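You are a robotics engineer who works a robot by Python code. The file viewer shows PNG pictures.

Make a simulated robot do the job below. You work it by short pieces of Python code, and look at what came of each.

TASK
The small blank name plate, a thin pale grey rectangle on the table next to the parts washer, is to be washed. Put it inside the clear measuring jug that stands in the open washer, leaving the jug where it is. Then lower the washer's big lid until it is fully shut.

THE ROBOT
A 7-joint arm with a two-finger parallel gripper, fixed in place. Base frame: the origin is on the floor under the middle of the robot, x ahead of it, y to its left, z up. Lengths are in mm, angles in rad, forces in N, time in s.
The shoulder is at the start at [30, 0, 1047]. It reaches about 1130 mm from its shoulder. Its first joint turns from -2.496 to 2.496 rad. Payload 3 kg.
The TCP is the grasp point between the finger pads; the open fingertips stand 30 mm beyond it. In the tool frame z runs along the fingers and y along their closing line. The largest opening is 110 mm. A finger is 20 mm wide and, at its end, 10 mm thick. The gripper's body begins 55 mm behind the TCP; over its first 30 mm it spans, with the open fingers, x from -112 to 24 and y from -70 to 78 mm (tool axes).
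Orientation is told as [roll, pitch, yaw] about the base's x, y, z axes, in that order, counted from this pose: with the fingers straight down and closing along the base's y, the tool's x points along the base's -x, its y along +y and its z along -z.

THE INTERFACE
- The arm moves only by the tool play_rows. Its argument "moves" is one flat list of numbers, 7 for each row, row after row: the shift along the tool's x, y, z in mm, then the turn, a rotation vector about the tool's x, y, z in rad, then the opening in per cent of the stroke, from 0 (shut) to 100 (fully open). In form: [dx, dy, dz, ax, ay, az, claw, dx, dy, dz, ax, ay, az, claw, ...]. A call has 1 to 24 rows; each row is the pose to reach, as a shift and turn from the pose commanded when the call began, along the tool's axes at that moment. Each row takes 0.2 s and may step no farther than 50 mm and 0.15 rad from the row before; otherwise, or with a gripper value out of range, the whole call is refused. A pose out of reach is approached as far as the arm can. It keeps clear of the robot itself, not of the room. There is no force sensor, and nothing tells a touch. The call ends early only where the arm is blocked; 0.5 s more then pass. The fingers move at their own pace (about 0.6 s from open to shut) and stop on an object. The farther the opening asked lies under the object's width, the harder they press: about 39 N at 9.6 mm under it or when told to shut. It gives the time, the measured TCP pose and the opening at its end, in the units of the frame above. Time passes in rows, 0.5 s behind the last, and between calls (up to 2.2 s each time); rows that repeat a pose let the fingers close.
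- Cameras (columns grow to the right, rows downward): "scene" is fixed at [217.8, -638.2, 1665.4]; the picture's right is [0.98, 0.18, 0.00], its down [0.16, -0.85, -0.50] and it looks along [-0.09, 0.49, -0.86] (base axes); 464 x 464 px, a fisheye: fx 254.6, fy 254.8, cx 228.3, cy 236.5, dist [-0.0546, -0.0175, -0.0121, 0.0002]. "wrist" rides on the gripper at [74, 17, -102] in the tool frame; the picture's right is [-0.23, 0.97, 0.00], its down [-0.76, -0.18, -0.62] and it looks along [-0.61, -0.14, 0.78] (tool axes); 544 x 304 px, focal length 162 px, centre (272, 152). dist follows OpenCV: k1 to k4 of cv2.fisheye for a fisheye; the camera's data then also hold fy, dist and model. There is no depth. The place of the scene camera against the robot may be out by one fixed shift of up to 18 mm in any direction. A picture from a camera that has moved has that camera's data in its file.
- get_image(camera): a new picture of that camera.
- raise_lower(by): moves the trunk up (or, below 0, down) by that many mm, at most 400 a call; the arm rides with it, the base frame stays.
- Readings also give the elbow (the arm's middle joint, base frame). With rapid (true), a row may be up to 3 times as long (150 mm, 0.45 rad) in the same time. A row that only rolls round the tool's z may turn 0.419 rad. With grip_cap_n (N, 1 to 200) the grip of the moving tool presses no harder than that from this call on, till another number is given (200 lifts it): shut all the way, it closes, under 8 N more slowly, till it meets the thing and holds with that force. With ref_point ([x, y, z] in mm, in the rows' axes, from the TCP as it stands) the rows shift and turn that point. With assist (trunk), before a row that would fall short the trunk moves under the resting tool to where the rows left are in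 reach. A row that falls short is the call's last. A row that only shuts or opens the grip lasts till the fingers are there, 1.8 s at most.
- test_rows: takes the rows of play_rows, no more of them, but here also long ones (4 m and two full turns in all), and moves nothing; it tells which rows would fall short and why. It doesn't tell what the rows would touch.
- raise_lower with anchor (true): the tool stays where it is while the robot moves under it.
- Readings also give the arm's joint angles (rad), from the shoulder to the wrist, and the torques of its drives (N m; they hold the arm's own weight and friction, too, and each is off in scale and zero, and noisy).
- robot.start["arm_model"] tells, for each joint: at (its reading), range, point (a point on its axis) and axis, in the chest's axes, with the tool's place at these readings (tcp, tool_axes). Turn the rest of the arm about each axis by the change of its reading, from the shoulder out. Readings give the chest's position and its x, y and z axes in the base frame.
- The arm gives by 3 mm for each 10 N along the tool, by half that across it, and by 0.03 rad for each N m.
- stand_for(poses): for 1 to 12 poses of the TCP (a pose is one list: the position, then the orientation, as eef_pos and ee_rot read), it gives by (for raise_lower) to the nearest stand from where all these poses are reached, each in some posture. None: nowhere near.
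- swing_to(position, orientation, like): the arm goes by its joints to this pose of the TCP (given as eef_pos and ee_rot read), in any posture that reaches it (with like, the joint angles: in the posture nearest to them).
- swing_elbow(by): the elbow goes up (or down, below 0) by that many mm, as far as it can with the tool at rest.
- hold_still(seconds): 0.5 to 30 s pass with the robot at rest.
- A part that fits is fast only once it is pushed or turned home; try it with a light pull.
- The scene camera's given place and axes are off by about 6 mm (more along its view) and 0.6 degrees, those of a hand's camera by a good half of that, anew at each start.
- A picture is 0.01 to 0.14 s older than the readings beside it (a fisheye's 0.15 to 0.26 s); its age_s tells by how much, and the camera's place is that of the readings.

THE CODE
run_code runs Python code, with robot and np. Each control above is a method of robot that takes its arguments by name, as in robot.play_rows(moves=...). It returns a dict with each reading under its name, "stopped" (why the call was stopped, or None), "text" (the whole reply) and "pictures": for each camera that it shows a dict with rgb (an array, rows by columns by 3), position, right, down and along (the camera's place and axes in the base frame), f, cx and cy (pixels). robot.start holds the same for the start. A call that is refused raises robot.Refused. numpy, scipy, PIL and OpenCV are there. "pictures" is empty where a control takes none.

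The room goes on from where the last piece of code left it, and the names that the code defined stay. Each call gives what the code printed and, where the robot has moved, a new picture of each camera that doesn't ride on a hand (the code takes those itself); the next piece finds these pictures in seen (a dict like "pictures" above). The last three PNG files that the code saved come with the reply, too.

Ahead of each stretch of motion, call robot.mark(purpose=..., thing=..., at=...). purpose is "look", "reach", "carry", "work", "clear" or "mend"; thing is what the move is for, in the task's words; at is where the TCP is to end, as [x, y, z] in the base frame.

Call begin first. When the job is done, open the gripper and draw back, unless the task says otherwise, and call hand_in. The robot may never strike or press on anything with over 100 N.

Request:
begin()

```text
The code runs in /workdir/runs/start0.
t: 0.0
eef_pos: [362.7, 74.3, 1424.1]
ee_rot: [0.001, -0.001, 0.001]
width: 110.0
joint angles: [-0.38, -0.023, 0.082, 0.332, -0.171, 0.627, 0.339]
joint torques: [-0.25, -9.34, -2.01, -4.97, 0.04, -0.21, -0.13]
elbow: [136.4, -2.7, 1658.2]
trunk travel left (down, up): [-425.0, 65.0]
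chest position: [-0.1, -0.8, 1129.9]
chest axes: [[1.0, 0.0, -0.0003], [0.0, 1.0, 0.0], [0.0003, 0.0, 1.0]]
at 0 s; pictures: scene
```

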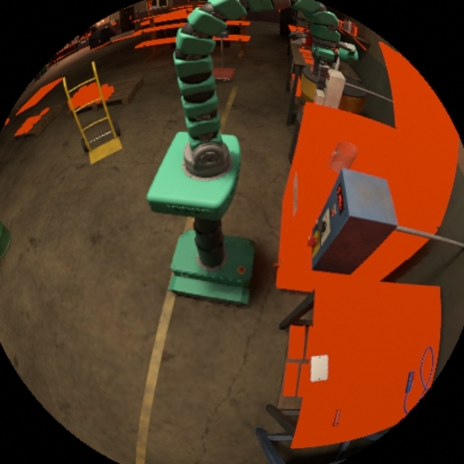

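```python
from PIL import Image
import cv2
print(robot.start.keys())
for k,v in robot.start.items():
    if k!='pictures': print(k, v)
s=robot.get_image(camera='scene'); w=robot.get_image(camera='wrist')
S=s['pictures']['scene']; W=w['pictures']['wrist']
print({k:v for k,v in S.items() if k!='rgb'});print({k:v for k,v in W.items() if k!='rgb'})
Image.fromarray(S['rgb']).resize((1392,1392),Image.LANCZOS).save('s.png')
Image.fromarray(W['rgb']).resize((1632,912),Image.LANCZOS).save('w.png')
Image.fromarray(S['rgb'][60:310,250:464]).resize((214*5,250*5),Image.LANCZOS).save('s2.png')
```

```text
dict_keys(['stopped', 'text', 't', 'eef_pos', 'ee_rot', 'width', 'joint angles', 'joint torques', 'elbow', 'trunk travel left (down, up)', 'chest position', 'chest axes', 'pictures', 'arm_model'])
stopped None
text t: 0.0
eef_pos: [362.7, 74.3, 1424.1]
ee_rot: [0.001, -0.001, 0.001]
width: 110.0
joint angles: [-0.38, -0.023, 0.082, 0.332, -0.171, 0.627, 0.339]
joint torques: [-0.25, -9.34, -2.01, -4.97, 0.04, -0.21, -0.13]
elbow: [136.4, -2.7, 1658.2]
trunk travel left (down, up): [-425.0, 65.0]
chest position: [-0.1, -0.8, 1129.9]
chest axes: [[1.0, 0.0, -0.0003], [0.0, 1.0, 0.0], [0.0003, 0.0, 1.0]]
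t 0.0
eef_pos [362.7, 74.3, 1424.1]
ee_rot [0.001, -0.001, 0.001]
width 110.0
joint angles [-0.38, -0.023, 0.082, 0.332, -0.171, 0.627, 0.339]
joint torques [-0.25, -9.34, -2.01, -4.97, 0.04, -0.21, -0.13]
elbow [136.4, -2.7, 1658.2]
trunk travel left (down, up) [-425.0, 65.0]
chest position [-0.1, -0.8, 1129.9]
chest axes [[1.0, 0.0, -0.0003], [0.0, 1.0, 0.0], [0.0003, 0.0, 1.0]]
arm_model {'at': [-0.38048, -0.02304, 0.08168, 0.33196, -0.17122, 0.6264, 0.33894], 'range': [[-2.46091, 2.46091], [-0.41888, 0.64577], [-0.62832, 0.62832], [-0.29671, 0.64577], [-2.86234, 2.86234], [-0.68068, 0.68068], [-3.00197, 3.00197]], 'point': [[29.7, 0.0, -83.5], [25.0, -1.9, 145.3], [18.0, -11.0, 288.7], [136.0, -5.1, 529.7], [200.6, 17.7, 551.6], [361.7, 74.6, 490.0], [361.7, 74.6, 430.0]], 'axis': [[0.0003, 0.0, -1.0], [-1.1143, 2.7854, -0.0003], [1.8525, 0.7411, 0.1386], [-1.5078, 3.6476, 0.6491], [0.8983, 0.3173, 0.3039], [-0.9989, 2.8288, -0.0004], [0.0004, 0.0, -1.0]], 'slides': [False, False, False, False, False, False, False], 'tcp': [361.8, 74.6, 295.0], 'tool_axes': [[-1.0, -0.0005, -0.0004], [-0.0005, 1.0, 0.0], [0.0004, 0.0, -1.0]]}
{'position': array([ 217.8, -638.2, 1665.4]), 'right': array([0.9836, 0.1802, 0.    ]), 'down': array([ 0.1558, -0.8507, -0.5021]), 'along': array([-0.0905,  0.4938, -0.8648]), 'f': 254.6, 'cx': 228.3, 'cy': 236.5, 'fy': 254.8, 'dist': array([-0.0546, -0.0175, -0.0121,  0.0002]), 'model': 'fisheye', 'age_s': 0.233}
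{'position': array([ 289.1,   92.6, 1525.2]), 'right': array([ 2.261e-01,  9.741e-01, -7.000e-04]), 'down': array([ 0.7626, -0.1766,  0.6223]), 'along': array([ 0.606 , -0.1413, -0.7828]), 'f': 161.6, 'cx': 272.0, 'cy': 152.0, 'age_s': 0.031}
at 0 s; pictures: s.png, w.png, s2.png
```

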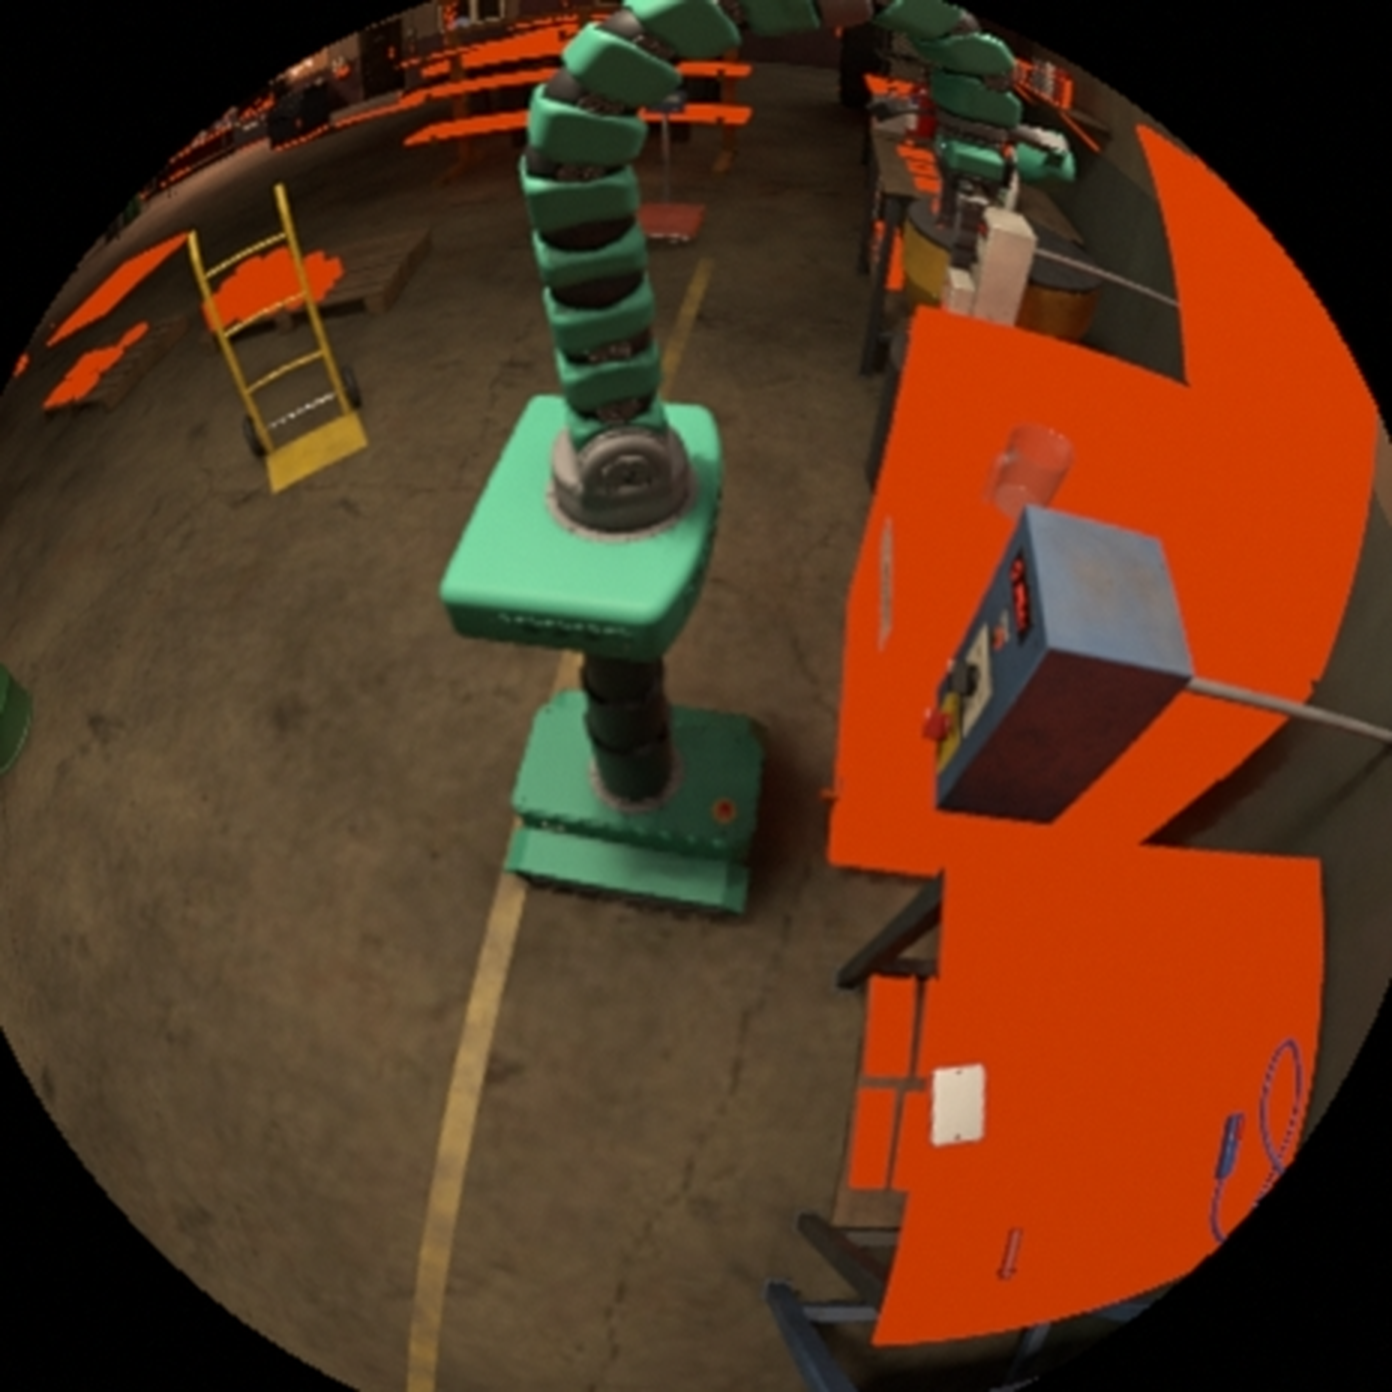

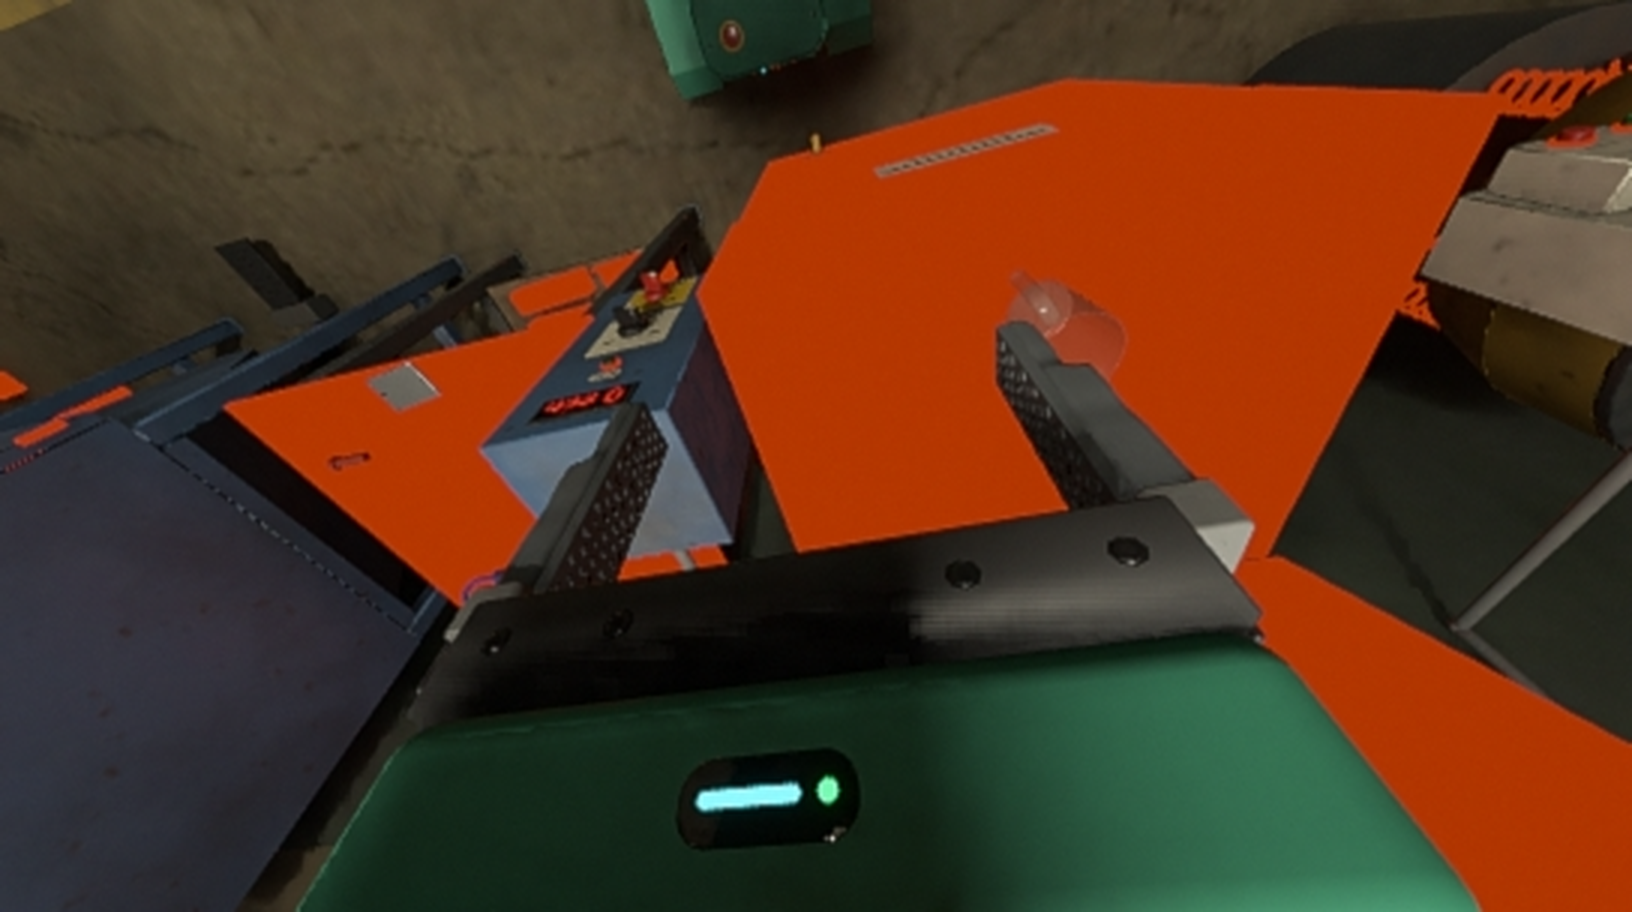

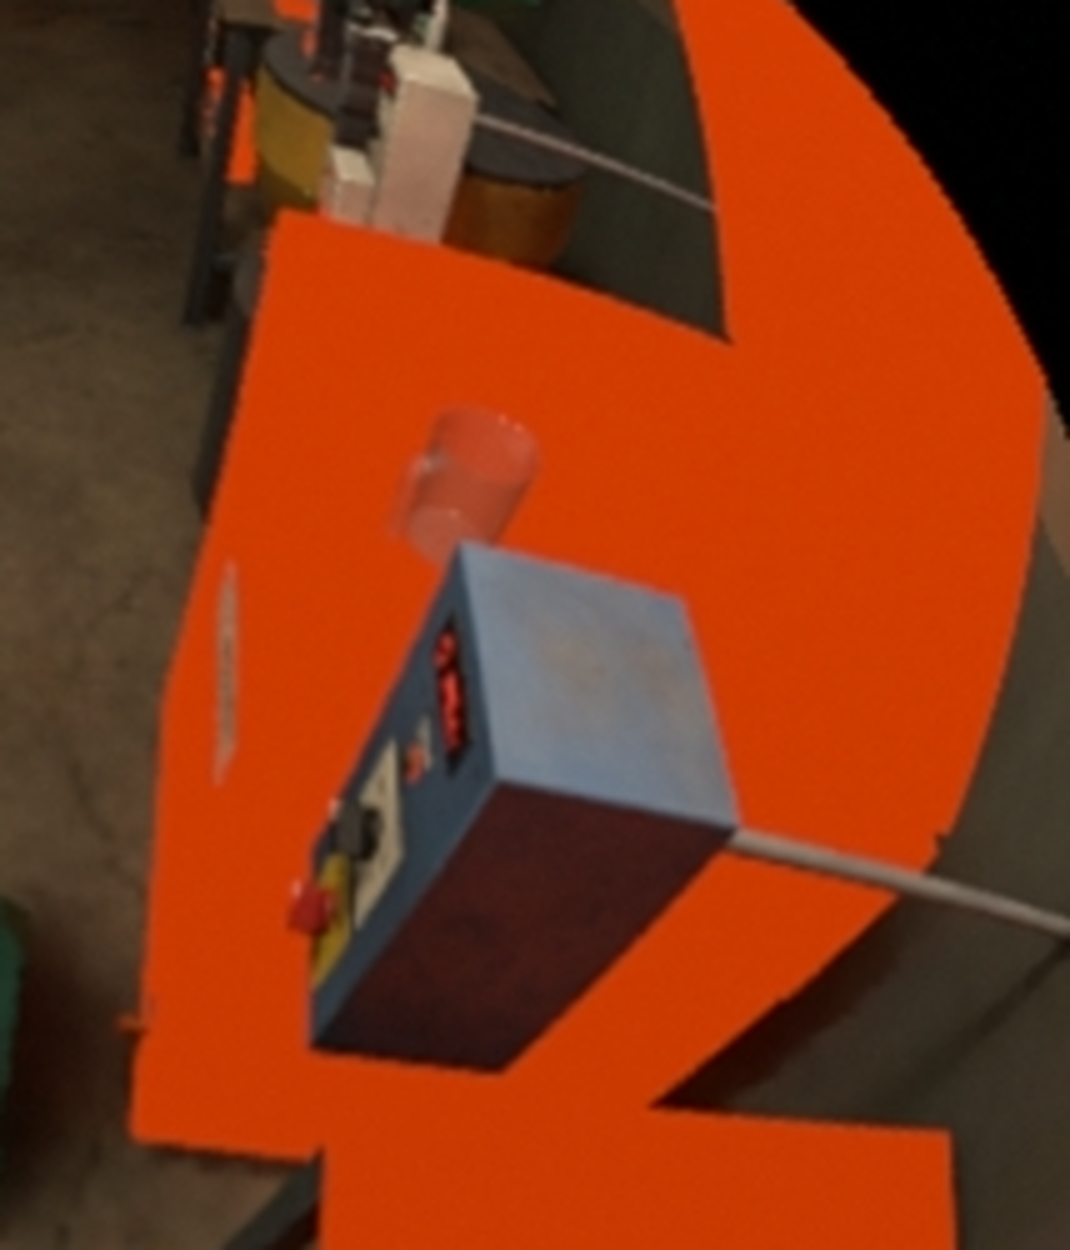

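```python
from scipy.spatial.transform import Rotation as Rot
def ray(C,u,v):
    if C.get('model')=='fisheye':
        K=np.array([[C['f'],0,C['cx']],[0,C['fy'],C['cy']],[0,0,1.]])
        x=(u-C['cx'])/C['f']; y=(v-C['cy'])/C['fy']; td=np.hypot(x,y)
        k=C['dist']; th=td
        for i in range(50):
            f=th*(1+k[0]*th**2+k[1]*th**4+k[2]*th**6+k[3]*th**8)-td
            df=1+3*k[0]*th**2+5*k[1]*th**4+7*k[2]*th**6+9*k[3]*th**8
            th-=f/df
        d=np.array([x/td*np.sin(th),y/td*np.sin(th),np.cos(th)])
    else:
        d=np.array([(u-C['cx'])/C['f'],(v-C['cy'])/C['f'],1.])
    d=d[0]*np.array(C['right'])+d[1]*np.array(C['down'])+d[2]*np.array(C['along'])
    return np.array(C['position'],float), d/np.linalg.norm(d)
def proj(C,P):
    P=np.atleast_2d(P).astype(float)-C['position']
    x=P@C['right'];y=P@C['down'];z=P@C['along']
    if C.get('model')=='fisheye':
        r=np.hypot(x,y); th=np.arctan2(r,z);k=C['dist']
        td=th*(1+k[0]*th**2+k[1]*th**4+k[2]*th**6+k[3]*th**8)
        return np.c_[C['cx']+C['f']*td*x/r, C['cy']+C['fy']*td*y/r]
    return np.c_[C['cx']+C['f']*x/z, C['cy']+C['f']*y/z]
def tri(*obs):
    A=np.zeros((3,3));b=np.zeros(3);rs=[]
    for C,u,v in obs:
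        o,d=ray(C,u,v);M=np.eye(3)-np.outer(d,d);A+=M;b+=M@o;rs.append((o,M))
    p=np.linalg.solve(A,b)
    return p.round(1),[round(float(np.linalg.norm(M@(p-o))),1) for o,M in rs]
def onplane(C,u,v,val,ax=2):
    o,d=ray(C,u,v);return (o+d*(val-o[ax])/d[ax]).round(1)
def up(u,v,k=3,x0=0,y0=0): return ((u+.5)/k-.5+x0,(v+.5)/k-.5+y0)
def crop(C,x0,y0,x1,y1,k,name,interp=Image.BICUBIC,gain=None):
    a=C['rgb'][y0:y1,x0:x1]
    if gain: a=np.clip(255*(a/255.)**gain,0,255).astype(np.uint8)
    im=Image.fromarray(a).resize(((x1-x0)*k,(y1-y0)*k),interp); im.save(name); return im
S0,W0=S,W
pairs={'plate':((958,1104),(403,385)),'bolt':((1011,1253),(349,462)),'tablecorner':((874,1345),(224,404)),
'box top FL':((1029,506),(648,410)),'box top FR':((1046,648),(482,449)),'box top BL':((1160,540),(730,544)),
'jugbase':((1014,500),(1045,307)),'label a':((888,520),(1055,127)),'label b':((883,650),(877,173)),
'washer FL top':((917,308),(1497,94)),'washer BL':((1188,385),(1270,555)),'valve':((828,795),(816,143)),'washer FR bottom':((830,862),(770,160)), 'estop':((935,722),(652,285))}
for n,(a,b) in pairs.items():
    print(n,tri((S,*up(*a)),(W,*up(*b))))
a=S['rgb'].astype(float)
m=cv2.GaussianBlur(a,(0,0),1.0)
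print(a[150,330],a[400,360],a[100,420])
e=np.clip((m-np.median(a[100:140,340:400].reshape(-1,3),axis=0))*12+128,0,255).astype(np.uint8)
Image.fromarray(e).resize((1392,1392),Image.BICUBIC).save('s.png')
a=W['rgb'].astype(float);m=cv2.GaussianBlur(a,(0,0),1.0)
e=np.clip((m-np.median(a[70:100,260:320].reshape(-1,3),axis=0))*12+128,0,255).astype(np.uint8)
Image.fromarray(e).resize((1632,912),Image.BICUBIC).save('w.png')
crop(S,290,335,350,395,16,'s2.png')
```

```text
plate (array([ 506.9, -607. ,  877.6]), [3.8, 3.8])
bolt (array([ 606.7, -792.6,  888.8]), [6.2, 6.2])
tablecorner (array([ 475.4, -916.8,  871. ]), [2.9, 2.9])
box top FL (array([ 458.7,  -85.6, 1199. ]), [5.1, 5.1])
box top FR (array([ 464.5, -248.1, 1188.5]), [9.1, 9.1])
box top BL (array([ 623.1,  -75.7, 1196.8]), [6.7, 6.7])
jugbase (array([618.8, 355.1, 831.8]), [8.0, 8.0])
label a (array([423.7, 422.6, 654. ]), [8.1, 8.1])
label b (array([433. , 160.3, 589.5]), [8.6, 8.6])
washer FL top (array([ 420.9,  639.6, 1019.1]), [10.4, 10.4])
washer BL (array([ 993.6,  625. , 1044.9]), [2.8, 2.8])
valve (array([408.6,  60.1, 176.3]), [7.4, 7.4])
washer FR bottom (array([432.2, -63.6, 100.1]), [0.0, 0.0])
estop (array([ 442.2, -162. ,  900. ]), [7.7, 7.7])
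[206.  59.   2.] [197.  55.   0.] [211.  60.   0.]
at 0 s; pictures: s.png, w.png, s2.png
```

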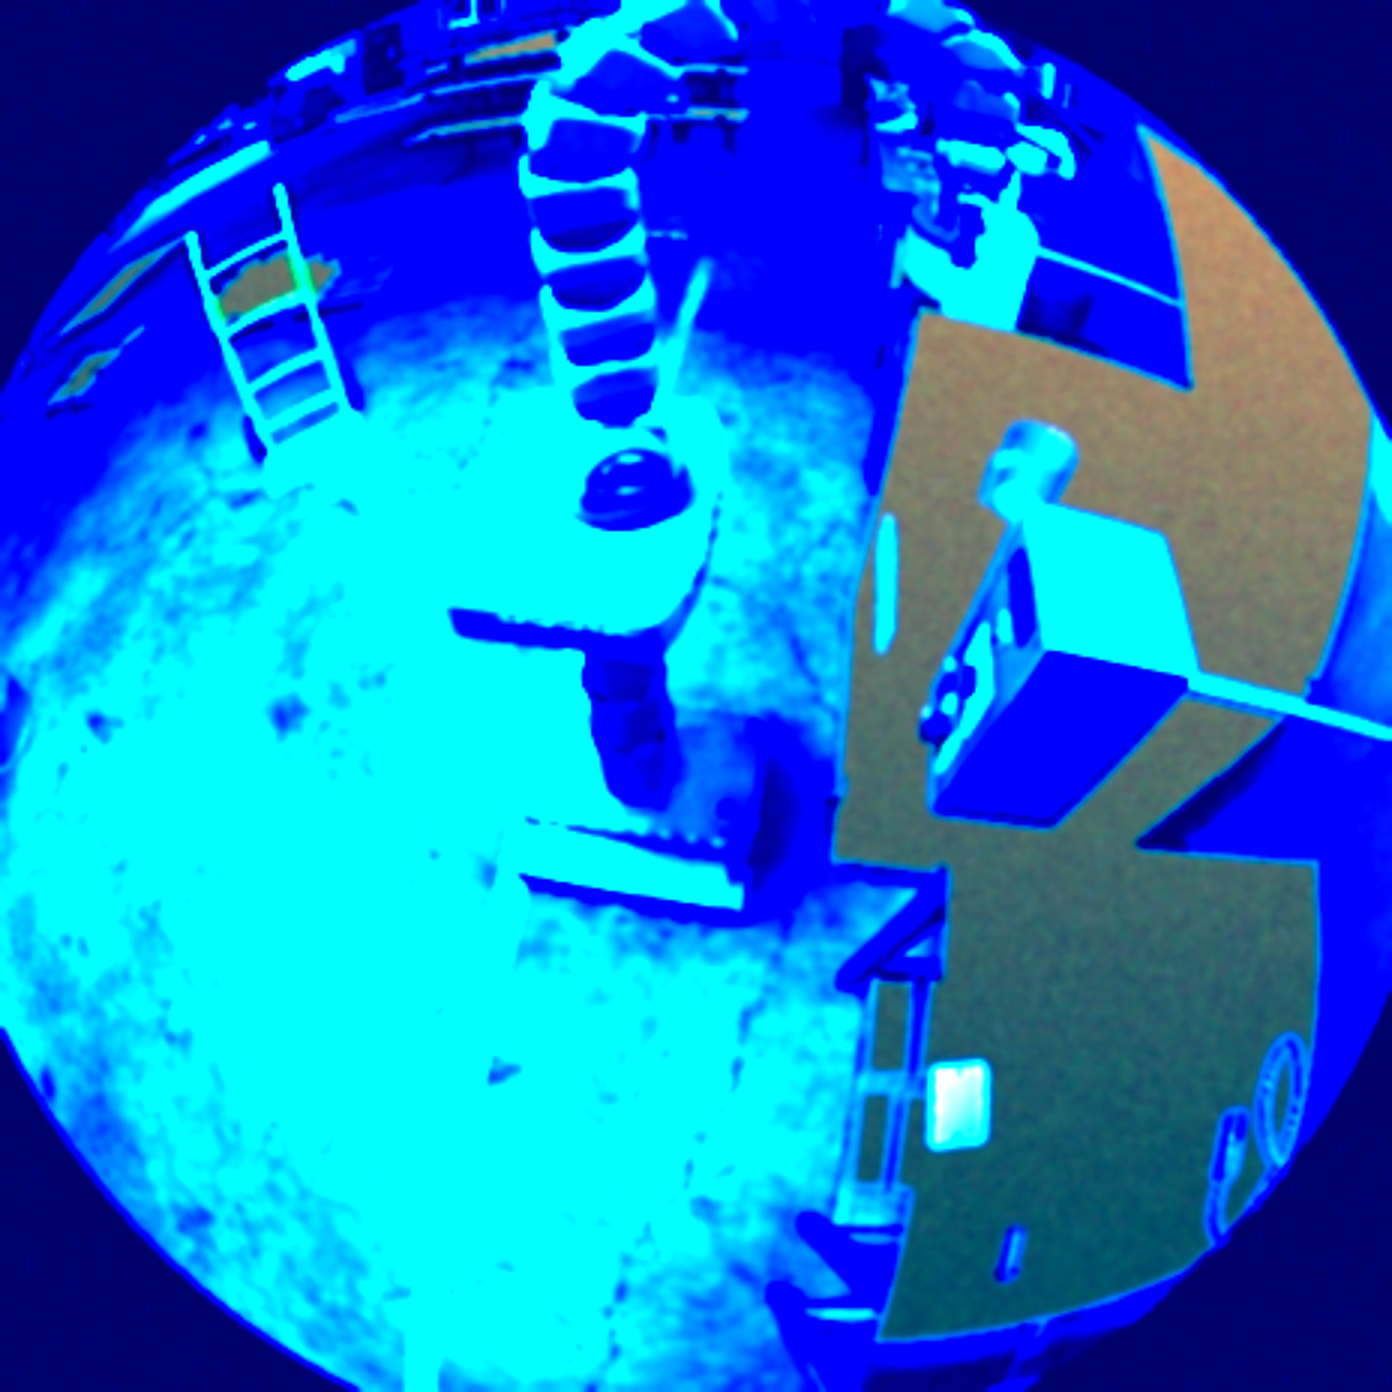

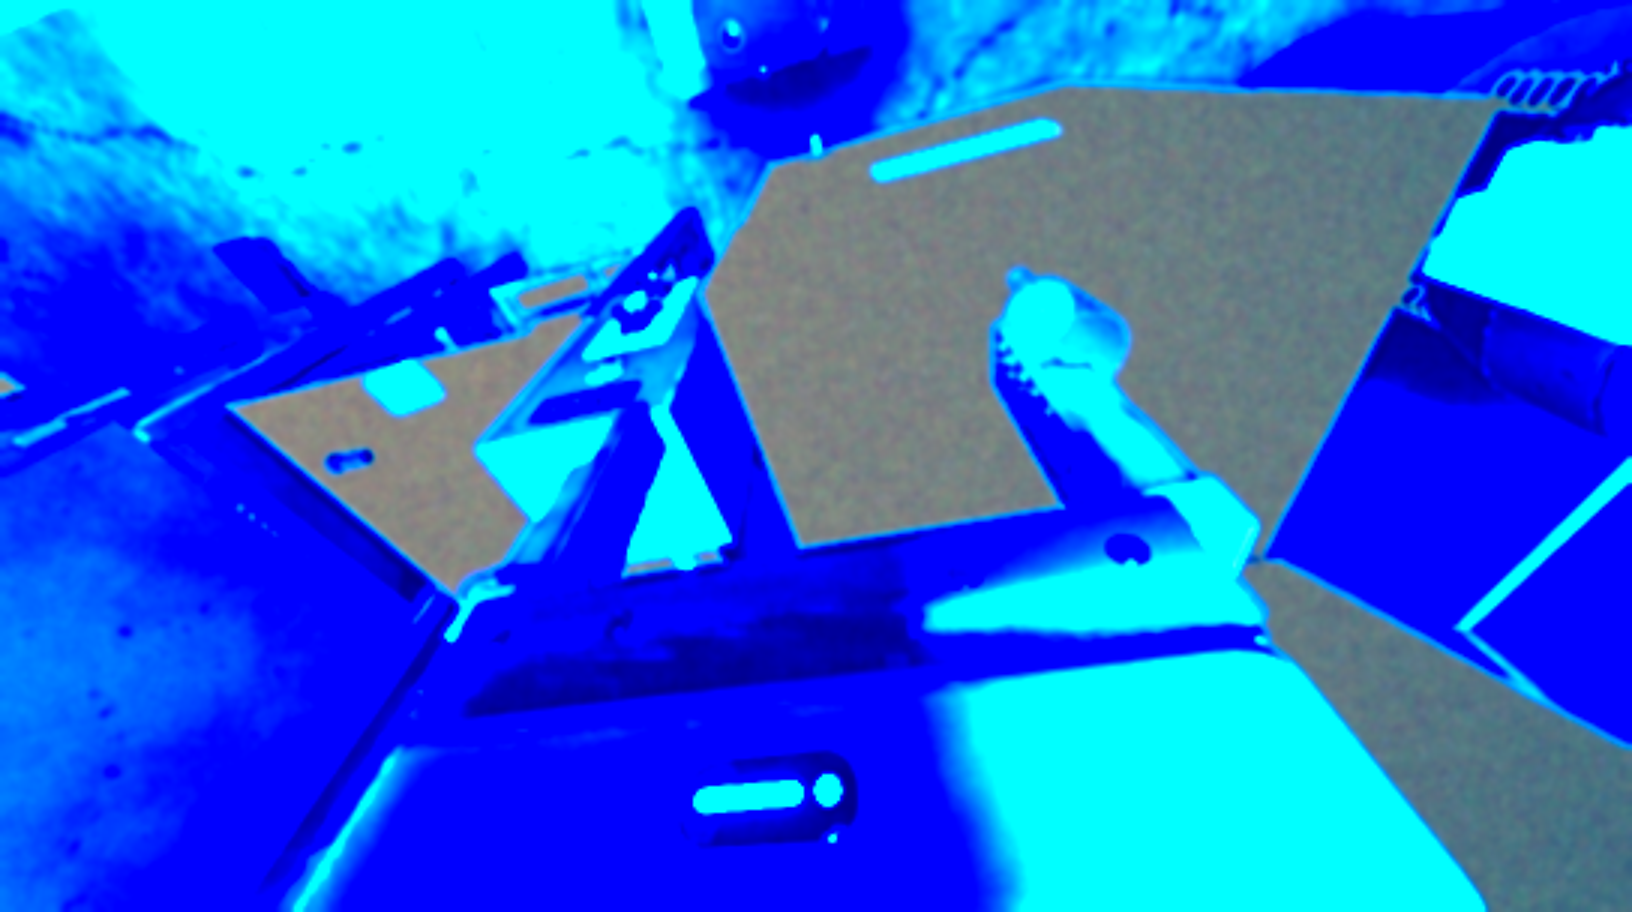

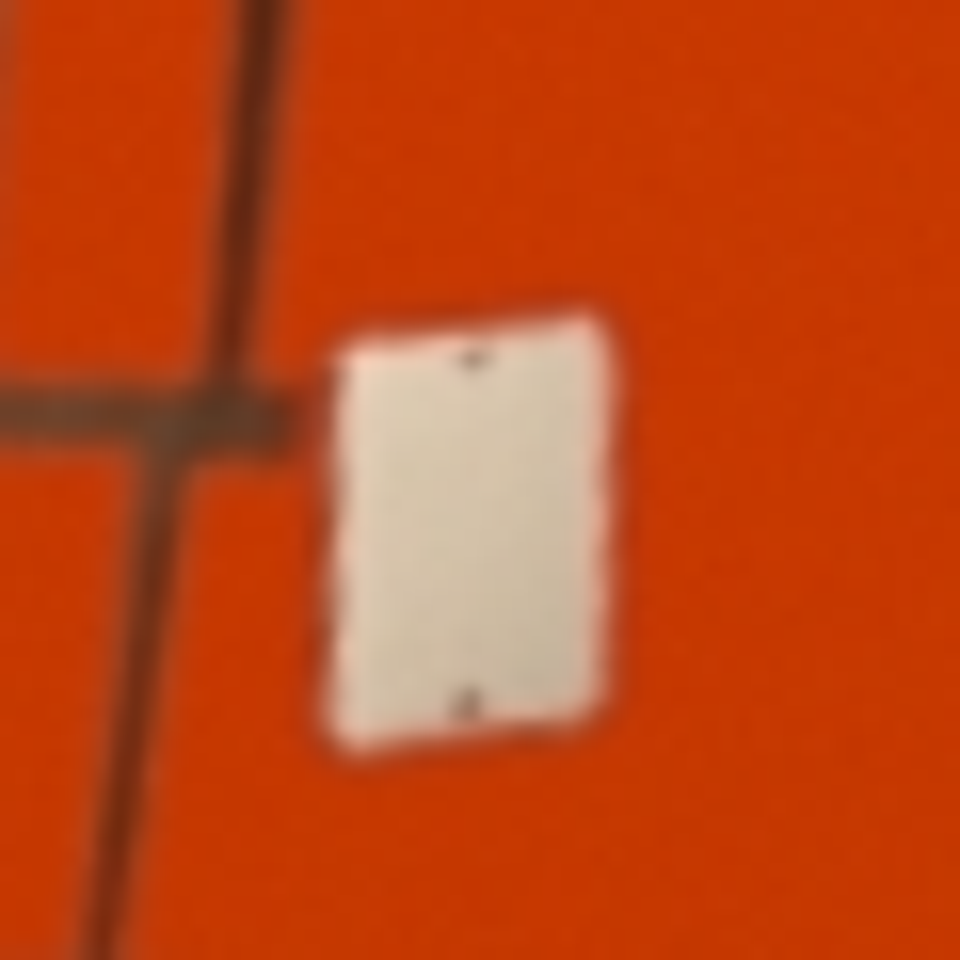

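```python
for n,p in {'a':(338,338),'b':(606,310),'c':(606,722),'d':(330,760),'h1':(473,358),'h2':(467,703)}.items():
    print(n,onplane(S,*up(*p,16,290,335),878))
for p in [(944,872),(936,980),(908,1192),(874,1345),(1320,860),(1140,845)]: print('table',onplane(S,*up(*p),876))
for p in [(1140,125),(1165,230),(1180,310),(1188,385),(1100,355),(917,308)]: print('lid y=632',onplane(S,*up(*p),632,1))
for p in [(1375,420),(1360,540),(1340,630),(1313,685),(1290,715),(1140,845)]: print('lid y=-70',onplane(S,*up(*p),-70,1))
for p in [(1280,557),(1630,742),(1270,555),(1497,94)]: print('wrist y=632',onplane(W,*up(*p),632,1))
for p in [(700,290),(798,550),(770,160),(738,222)]: print('wrist y=-70',onplane(W,*up(*p),-70,1))
def avg(cam,n=8):
    L=[robot.get_image(camera=cam)['pictures'][cam] for i in range(n)]
    C=dict(L[-1]);C['rgb']=np.mean([l['rgb'] for l in L],axis=0).round().astype(np.uint8);return C
S=avg('scene');W=avg('wrist');S0,W0=S,W
crop(S,315,130,375,185,16,'s.png')
crop(W,320,80,390,135,16,'w.png')
crop(S,360,20,464,260,6,'s2.png')
print(robot.get_image(camera='wrist')['text'])
```

```text
a [ 467.9 -567.5  878. ]
b [ 526.1 -559.   878. ]
c [ 539.5 -648.5  878. ]
d [ 480.1 -657.2  878. ]
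h1 [ 497.8 -570.3  878. ]
h2 [ 507.7 -644.3  878. ]
table [ 459.5 -342.1  876. ]
table [ 460.2 -468.5  876. ]
table [ 463.8 -710.4  876. ]
table [ 470.8 -914.7  876. ]
table [1145.6 -273.3  876. ]
table [ 737.9 -277.7  876. ]
lid y=632 [ 745.5  632.  1596.3]
lid y=632 [ 833.1  632.  1369.2]
lid y=632 [ 914.5  632.  1204.4]
lid y=632 [ 996.7  632.  1038.9]
lid y=632 [ 782.4  632.  1028.5]
lid y=632 [ 409.6  632.  1020.4]
lid y=-70 [ 829.1  -70.  1482.8]
lid y=-70 [ 906.8  -70.  1309.2]
lid y=-70 [ 989.   -70.  1152.9]
lid y=-70 [1029.5  -70.  1027.5]
lid y=-70 [1040.9  -70.   944.6]
lid y=-70 [1037.5  -70.   421.4]
wrist y=632 [ 991.   632.  1055.7]
wrist y=632 [ 846.   632.  1362.8]
wrist y=632 [1003.8  632.  1041.4]
wrist y=632 [ 429.   632.  1028.5]
wrist y=-70 [ 437.9  -70.  1011.5]
wrist y=-70 [ 855.7  -70.  1019.6]
wrist y=-70 [438.1 -70.   41.3]
wrist y=-70 [440.4 -70.  703. ]
taken
at 0 s; pictures: s.png, w.png, s2.png
```

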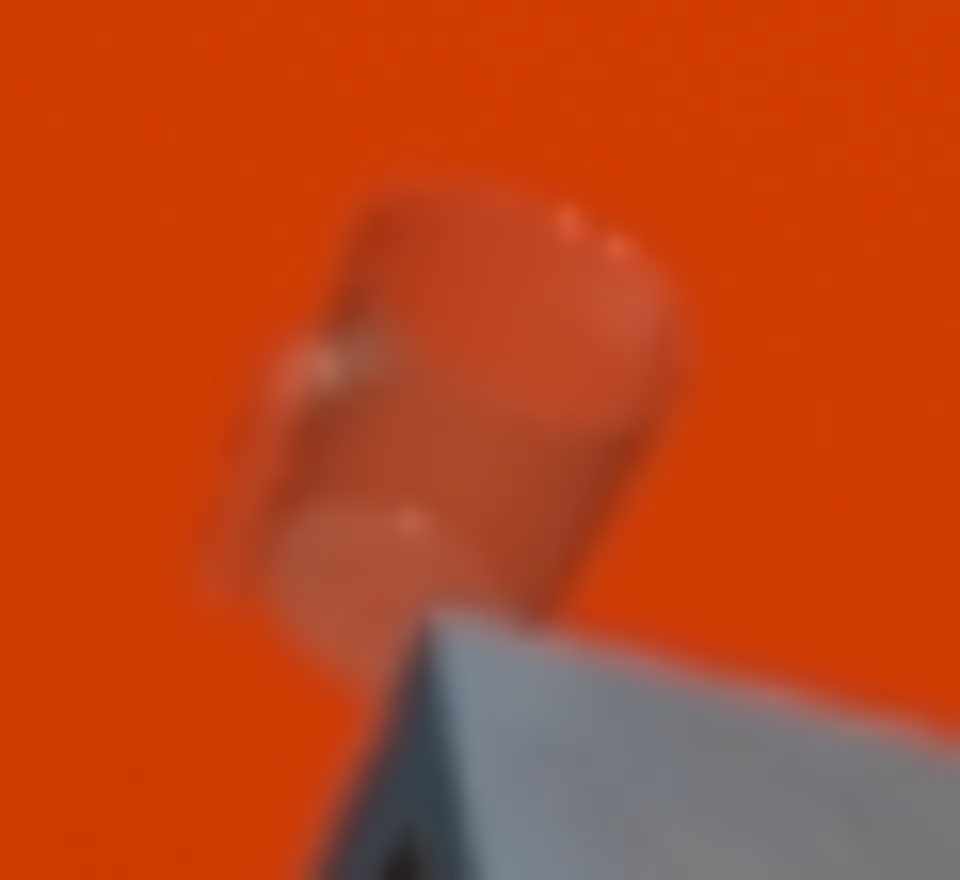

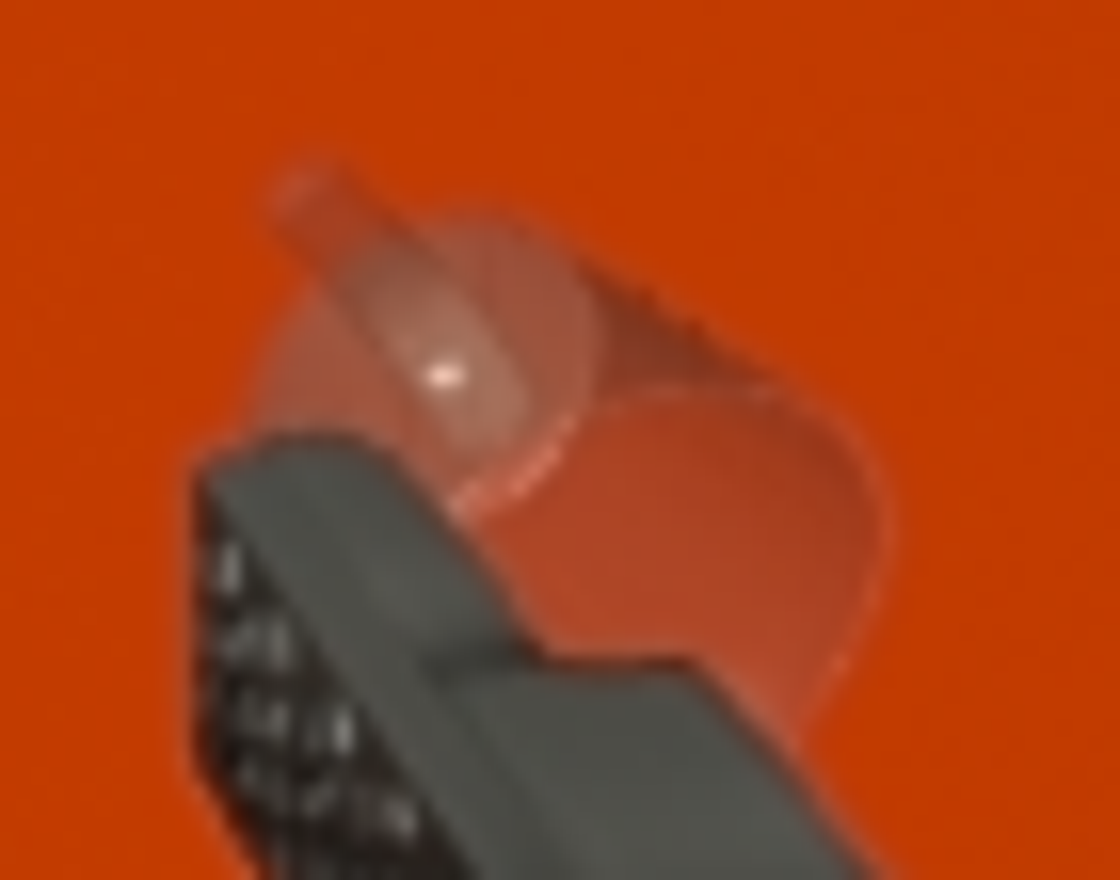

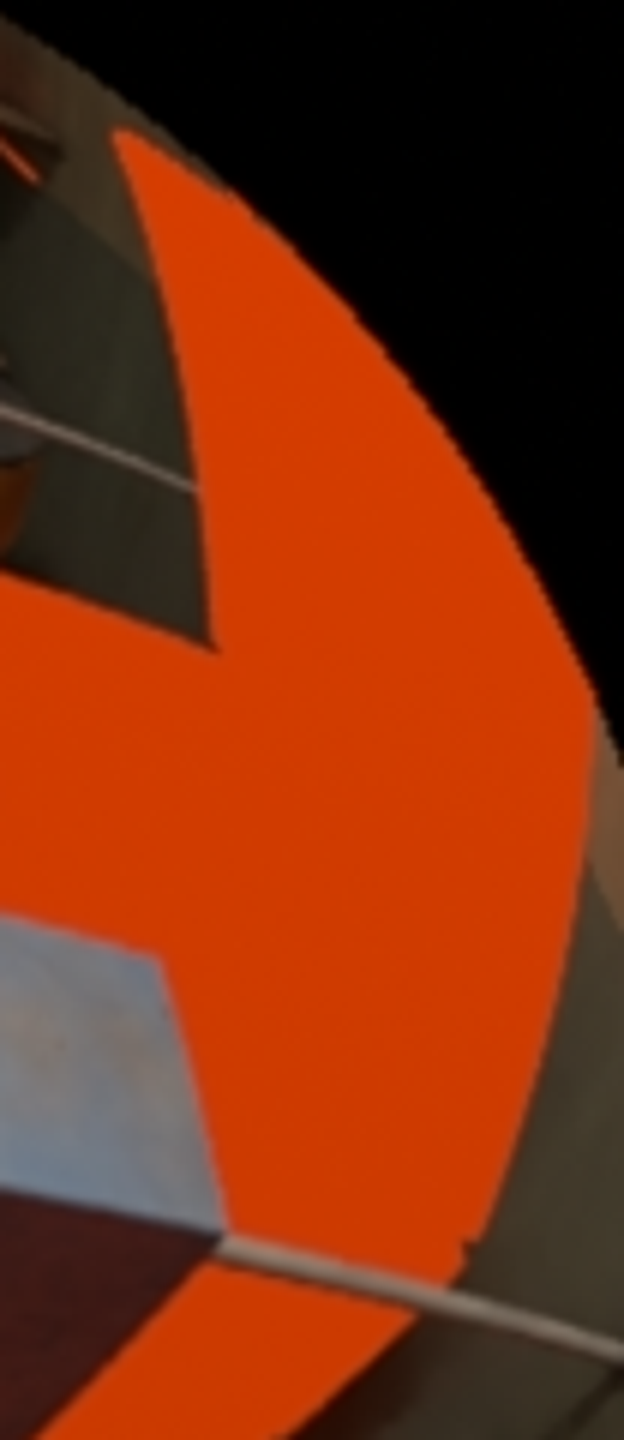

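```python
print('rim',tri((S,*up(520,305,16,315,130)),(W,*up(680,590,16,320,80))))
print('base',tri((S,*up(390,600,16,315,130)),(W,*up(425,375,16,320,80))))
R0=np.array([[-1,0,0],[0,1,0],[0,0,-1.]]).T
def RR(rpy): return Rot.from_euler('xyz',rpy).as_matrix()@R0
def rpy(R): return Rot.from_matrix(R@R0.T).as_euler('xyz')
def Rz(a): return Rot.from_euler('z',a).as_matrix()
def Ry(a): return Rot.from_euler('y',a).as_matrix()
def Rx(a): return Rot.from_euler('x',a).as_matrix()
def fromzy(z,y):
    z=np.array(z,float);z/=np.linalg.norm(z);y=np.array(y,float);y-=z*(y@z);y/=np.linalg.norm(y)
    return np.c_[np.cross(y,z),y,z]
D=np.radians
def pose(p,R): return [float(x) for x in p]+[float(x) for x in rpy(R)]
P={'press':pose([503,-608,908],RR([0,0,D(8)])),'dragend':pose([473,-608,908],RR([0,0,D(75)])),
'pinch0':pose([420,-600,878],fromzy([1,0,0],[0,0,-1])),
'pinch-20':pose([420,-590,878],Rz(D(-20))@fromzy([1,0,0],[0,0,-1])),
'pinch-40':pose([420,-590,878],Rz(D(-40))@fromzy([1,0,0],[0,0,-1])),
'pinch-20flip':pose([420,-590,878],Rz(D(-20))@fromzy([1,0,0],[0,0,1])),
'jug':pose([619,355,940],RR([0,0,D(30)])),'jug90':pose([619,355,940],RR([0,0,D(90)])),'abovejug':pose([619,355,1200],RR([0,0,D(90)]))}
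for n,p in P.items():
    try: print(n,robot.stand_for(poses=[p])['text'])
    except Exception as e: print(n,e)
print(robot.stand_for(poses=[P[k] for k in ['press','dragend','pinch-20','jug90','abovejug']]))
```

```text
rim (array([630.8, 363.1, 956.3]), [6.0, 6.0])
base (array([621.6, 346.1, 835.7]), [6.1, 6.1])
press by: 0.0
dragend by: 0.0
pinch0 by: 0.0
pinch-20 by: 0.0
pinch-40 by: 0.0
pinch-20flip by: 0.0
jug by: 0.0
jug90 by: 0.0
abovejug by: 0.0
{'stopped': None, 'text': 'by: 0.0', 'by': 0.0, 'pictures': {}}
at 0 s; pictures: scene
```

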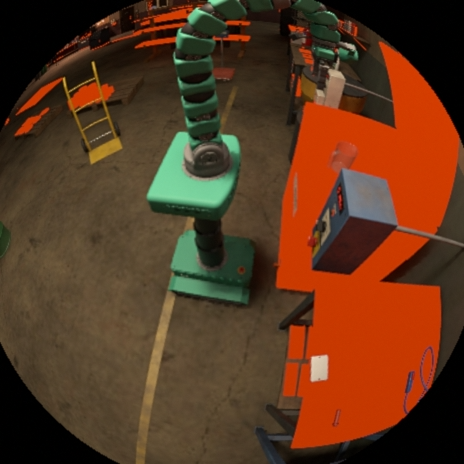

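```python
from scipy.interpolate import CubicSpline, PchipInterpolator
from scipy.spatial.transform import Slerp, RotationSpline
cmd={'p':np.array(robot.start['eef_pos'],float),'R':RR(robot.start['ee_rot']),'g':100.}
last=robot.start
def mkpath(wps,step=42,astep=0.12,ease=True,nmin=2):
    # wps: list of (p,R,g); smooth path from cmd through them
    ps=[cmd['p']]+[np.array(w[0],float) for w in wps]; Rs=[cmd['R']]+[w[1] for w in wps]; gs=[cmd['g']]+[w[2] for w in wps]
    seg=[max(np.linalg.norm(ps[i+1]-ps[i])/step,Rot.from_matrix(Rs[i].T@Rs[i+1]).magnitude()/astep,1e-3) for i in range(len(wps))]
    t=np.r_[0,np.cumsum(seg)]
    fp=PchipInterpolator(t,np.array(ps)) if len(wps)>1 else (lambda s: ps[0]+np.outer(np.atleast_1d(s)/t[-1],ps[1]-ps[0]))
    fr=Slerp(t,Rot.from_matrix(np.array(Rs)))
    tt=np.linspace(0,t[-1],600);pp=fp(tt);rr=fr(tt)
    ds=np.maximum(np.linalg.norm(np.diff(pp,axis=0),axis=1)/step,(rr[:-1].inv()*rr[1:]).magnitude()/astep)+1e-9
    s=np.r_[0,np.cumsum(ds)];L=s[-1]
    n=max(nmin,int(np.ceil(L+(1.0 if ease else 0)-1e-3)))
    w=np.ones(n)
    if ease and n>=3: w[0]=w[-1]=0.5
    q=np.cumsum(w)/w.sum()*L
    ti=np.clip(np.interp(q,s,tt),0,t[-1]);ti[-1]=t[-1]
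    return [(fp(np.array([x]))[0],fr(x).as_matrix(),float(np.interp(x,t,gs))) for x in ti]
def torows(path):
    out=[]
    for p,R,g in path:
        out+=list(cmd['R'].T@(p-cmd['p']))+list(Rot.from_matrix(cmd['R'].T@R).as_rotvec())+[float(np.clip(g,0,100))]
    return [float(x) for x in out]
def test(path):
    if len(path)>24: path=[path[i] for i in np.linspace(0,len(path)-1,24).round().astype(int)]
    r=robot.test_rows(moves=torows(path));print(r['text']);return r
def play(path,**kw):
    global last
    for i in range(0,len(path),24):
        ch=path[i:i+24]
        r=robot.play_rows(moves=torows(ch),**kw);last=r
        cmd['p'],cmd['R'],cmd['g']=np.array(ch[-1][0]),ch[-1][1],ch[-1][2]
        if r['stopped']:
            print('STOPPED',r['stopped']);cmd['p']=np.array(r['eef_pos']);cmd['R']=RR(r['ee_rot']);break
    print(r['text']);print('meas-cmd',(np.array(r['eef_pos'])-cmd['p']).round(1),Rot.from_matrix(RR(r['ee_rot'])@cmd['R'].T).as_rotvec().round(3))
    return r
Rp=RR([0,0,D(8)])
path=mkpath([([400,-320,1325],RR([0,0,D(4)]),80),([485,-545,1090],Rp,60)],step=48)
print(len(path));test(path)
test([(np.array([485,-545,1090.]),Rp,60),(np.array([503,-608,908.]),Rp,40),(np.array([473,-608,908.]),RR([0,0,D(75)]),40),(np.array([400,-580,940.]),Rz(D(-15))@Ry(D(45))@fromzy([1,0,0],[0,0,-1]),40),(np.array([400,-590,878.]),Rz(D(-15))@fromzy([1,0,0],[0,0,-1]),40)])
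```

```text
17
every row is in reach
would fall short: row 4, 5 (row 4: joint 3, 7 at its end (1 is at the shoulder); short by 19.0 mm and 0.192 rad; another posture of the arm reaches the last pose; with assist the robot looks for a place from which the rows are in reach)
at 0 s; pictures: scene
```

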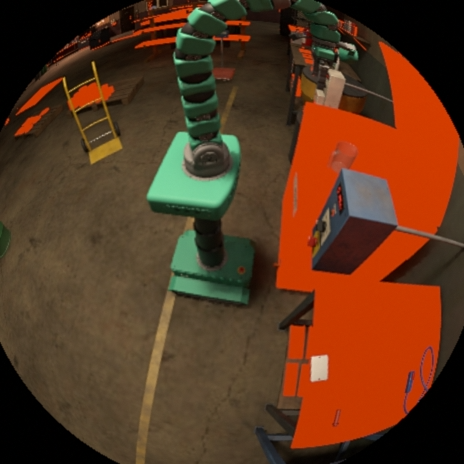

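```python
AM=robot.start['arm_model']
q0=np.array(AM['at']);PT=np.array(AM['point']);AX=np.array(AM['axis']);RG=np.array(AM['range'])
TA=np.array(AM['tool_axes']).T
def fk(q,chest=(0,-0.8,1129.9)):
    R=np.eye(3);t=np.zeros(3);pts=[]
    for i in range(7):
        pts.append(R@PT[i]+t+chest)
        Ri=Rot.from_rotvec(AX[i]*(q[i]-q0[i])).as_matrix()
        t=R@(PT[i]-Ri@PT[i])+t;R=R@Ri
    return R@np.array(AM['tcp'])+t+chest,R@TA,np.array(pts)
from scipy.optimize import least_squares
def ik(p,R,qi,cz=1129.9,w=3):
    def f(q):
        pp,RRr,_=fk(q,np.array([0,-.8,cz]))
        return np.r_[pp-p,300*Rot.from_matrix(RRr@R.T).as_rotvec(),w*(q-qi)*np.linalg.norm(AX,axis=1)]
    r=least_squares(f,np.clip(qi,RG[:,0]+1e-4,RG[:,1]-1e-4),bounds=(RG[:,0],RG[:,1]))
    return r.x,np.linalg.norm(r.fun[:6])
def H(yaw,flip=False,pitch=0): return Rz(D(yaw))@Ry(D(pitch))@fromzy([1,0,0],[0,0,1 if flip else -1])
A=lambda *x: np.array(x,float)
for y0,y1 in [(8,75),(-82,-15),(-172,-105)]:
  for flip in (False,True):
    for yw in (-15,-35):
        print(y0,y1,flip,yw,end=': ')
        test([(A(485,-545,1090),RR([0,0,D(y0/2)]),60),(A(503,-608,908),RR([0,0,D(y0)]),40),(A(473,-608,908),RR([0,0,D(y1)]),40),(A(420,-580,950),H(yw,flip,60),40),(A(400,-590,878),H(yw,flip),40),(A(440,-600,878),H(yw,flip),40)])
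```

```text
8 75 False -15: would fall short: row 5, 6 (row 5: joint 3, 7 at its end (1 is at the shoulder); short by 69.0 mm and 1.012 rad; another posture of the arm reaches the last pose; with assist the robot looks for a place from which the rows are in reach)
8 75 False -35: would fall short: row 5, 6 (row 5: joint 3, 7 at its end (1 is at the shoulder); short by 60.0 mm and 0.873 rad; another posture of the arm reaches the last pose; with assist the robot looks for a place from which the rows are in reach)
8 75 True -15: every row is in reach
8 75 True -35: every row is in reach
-82 -15 False -15: would fall short: row 5, 6 (row 5: joint 3, 7 at its end (1 is at the shoulder); short by 69.0 mm and 1.012 rad; another posture of the arm reaches the last pose; with assist the robot looks for a place from which the rows are in reach)
-82 -15 False -35: would fall short: row 5, 6 (row 5: joint 3, 7 at its end (1 is at the shoulder); short by 60.0 mm and 0.873 rad; another posture of the arm reaches the last pose; with assist the robot looks for a place from which the rows are in reach)
-82 -15 True -15: every row is in reach
-82 -15 True -35: every row is in reach
-172 -105 False -15: would fall short: row 5, 6 (row 5: joint 3, 7 at its end (1 is at the shoulder); short by 69.0 mm and 1.012 rad; another posture of the arm reaches the last pose; with assist the robot looks for a place from which the rows are in reach)
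-172 -105 False -35: would fall short: row 5, 6 (row 5: joint 3, 7 at its end (1 is at the shoulder); short by 60.0 mm and 0.873 rad; another posture of the arm reaches the last pose; with assist the robot looks for a place from which the rows are in reach)
-172 -105 True -15: every row is in reach
-172 -105 True -35: every row is in reach
at 0 s; pictures: scene
```

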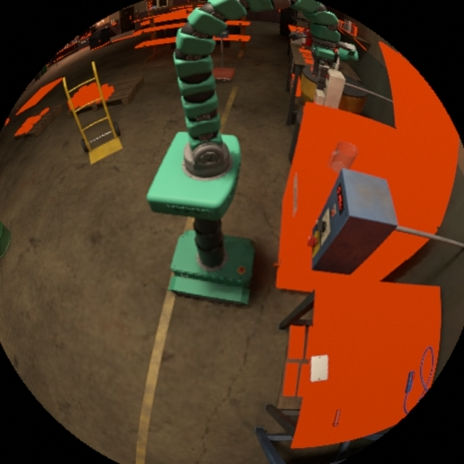

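```python
Rp=RR([0,0,D(-82)])
path=mkpath([([410,-320,1320],RR([0,0,D(-45)]),90),([490,-560,1080],Rp,80)],step=48)
r=test(path)
if 'every row' in r['text']:
    robot.mark(purpose='reach',thing='name plate',at=[503,-608,910])
    play(path)
    W1=avg('wrist',4);crop(W1,0,0,544,304,3,'w.png')
```

```text
every row is in reach
t: 5.0
eef_pos: [489.7, -561.6, 1079.9]
ee_rot: [-0.002, -0.001, -1.43]
width: 88.3
joint angles: [0.538, 0.415, 0.229, 0.045, -0.143, 0.56, 0.442]
joint torques: [0.21, -23.54, -2.32, -4.71, -0.02, -0.22, -0.1]
elbow: [358.2, -362.6, 1354.9]
joints allow a turn about the tool's z of: [2.618, -3.665]
trunk travel left (down, up): [-425.0, 65.0]
chest position: [0.2, -0.9, 1130.3]
chest axes: [[1.0, 0.0, -0.0006], [0.0, 1.0, 0.0], [0.0006, 0.0, 1.0]]
meas-cmd [-0.3 -1.6 -0.1] [-0.001  0.002  0.001]
at 5 s; pictures: scene, w.png
```

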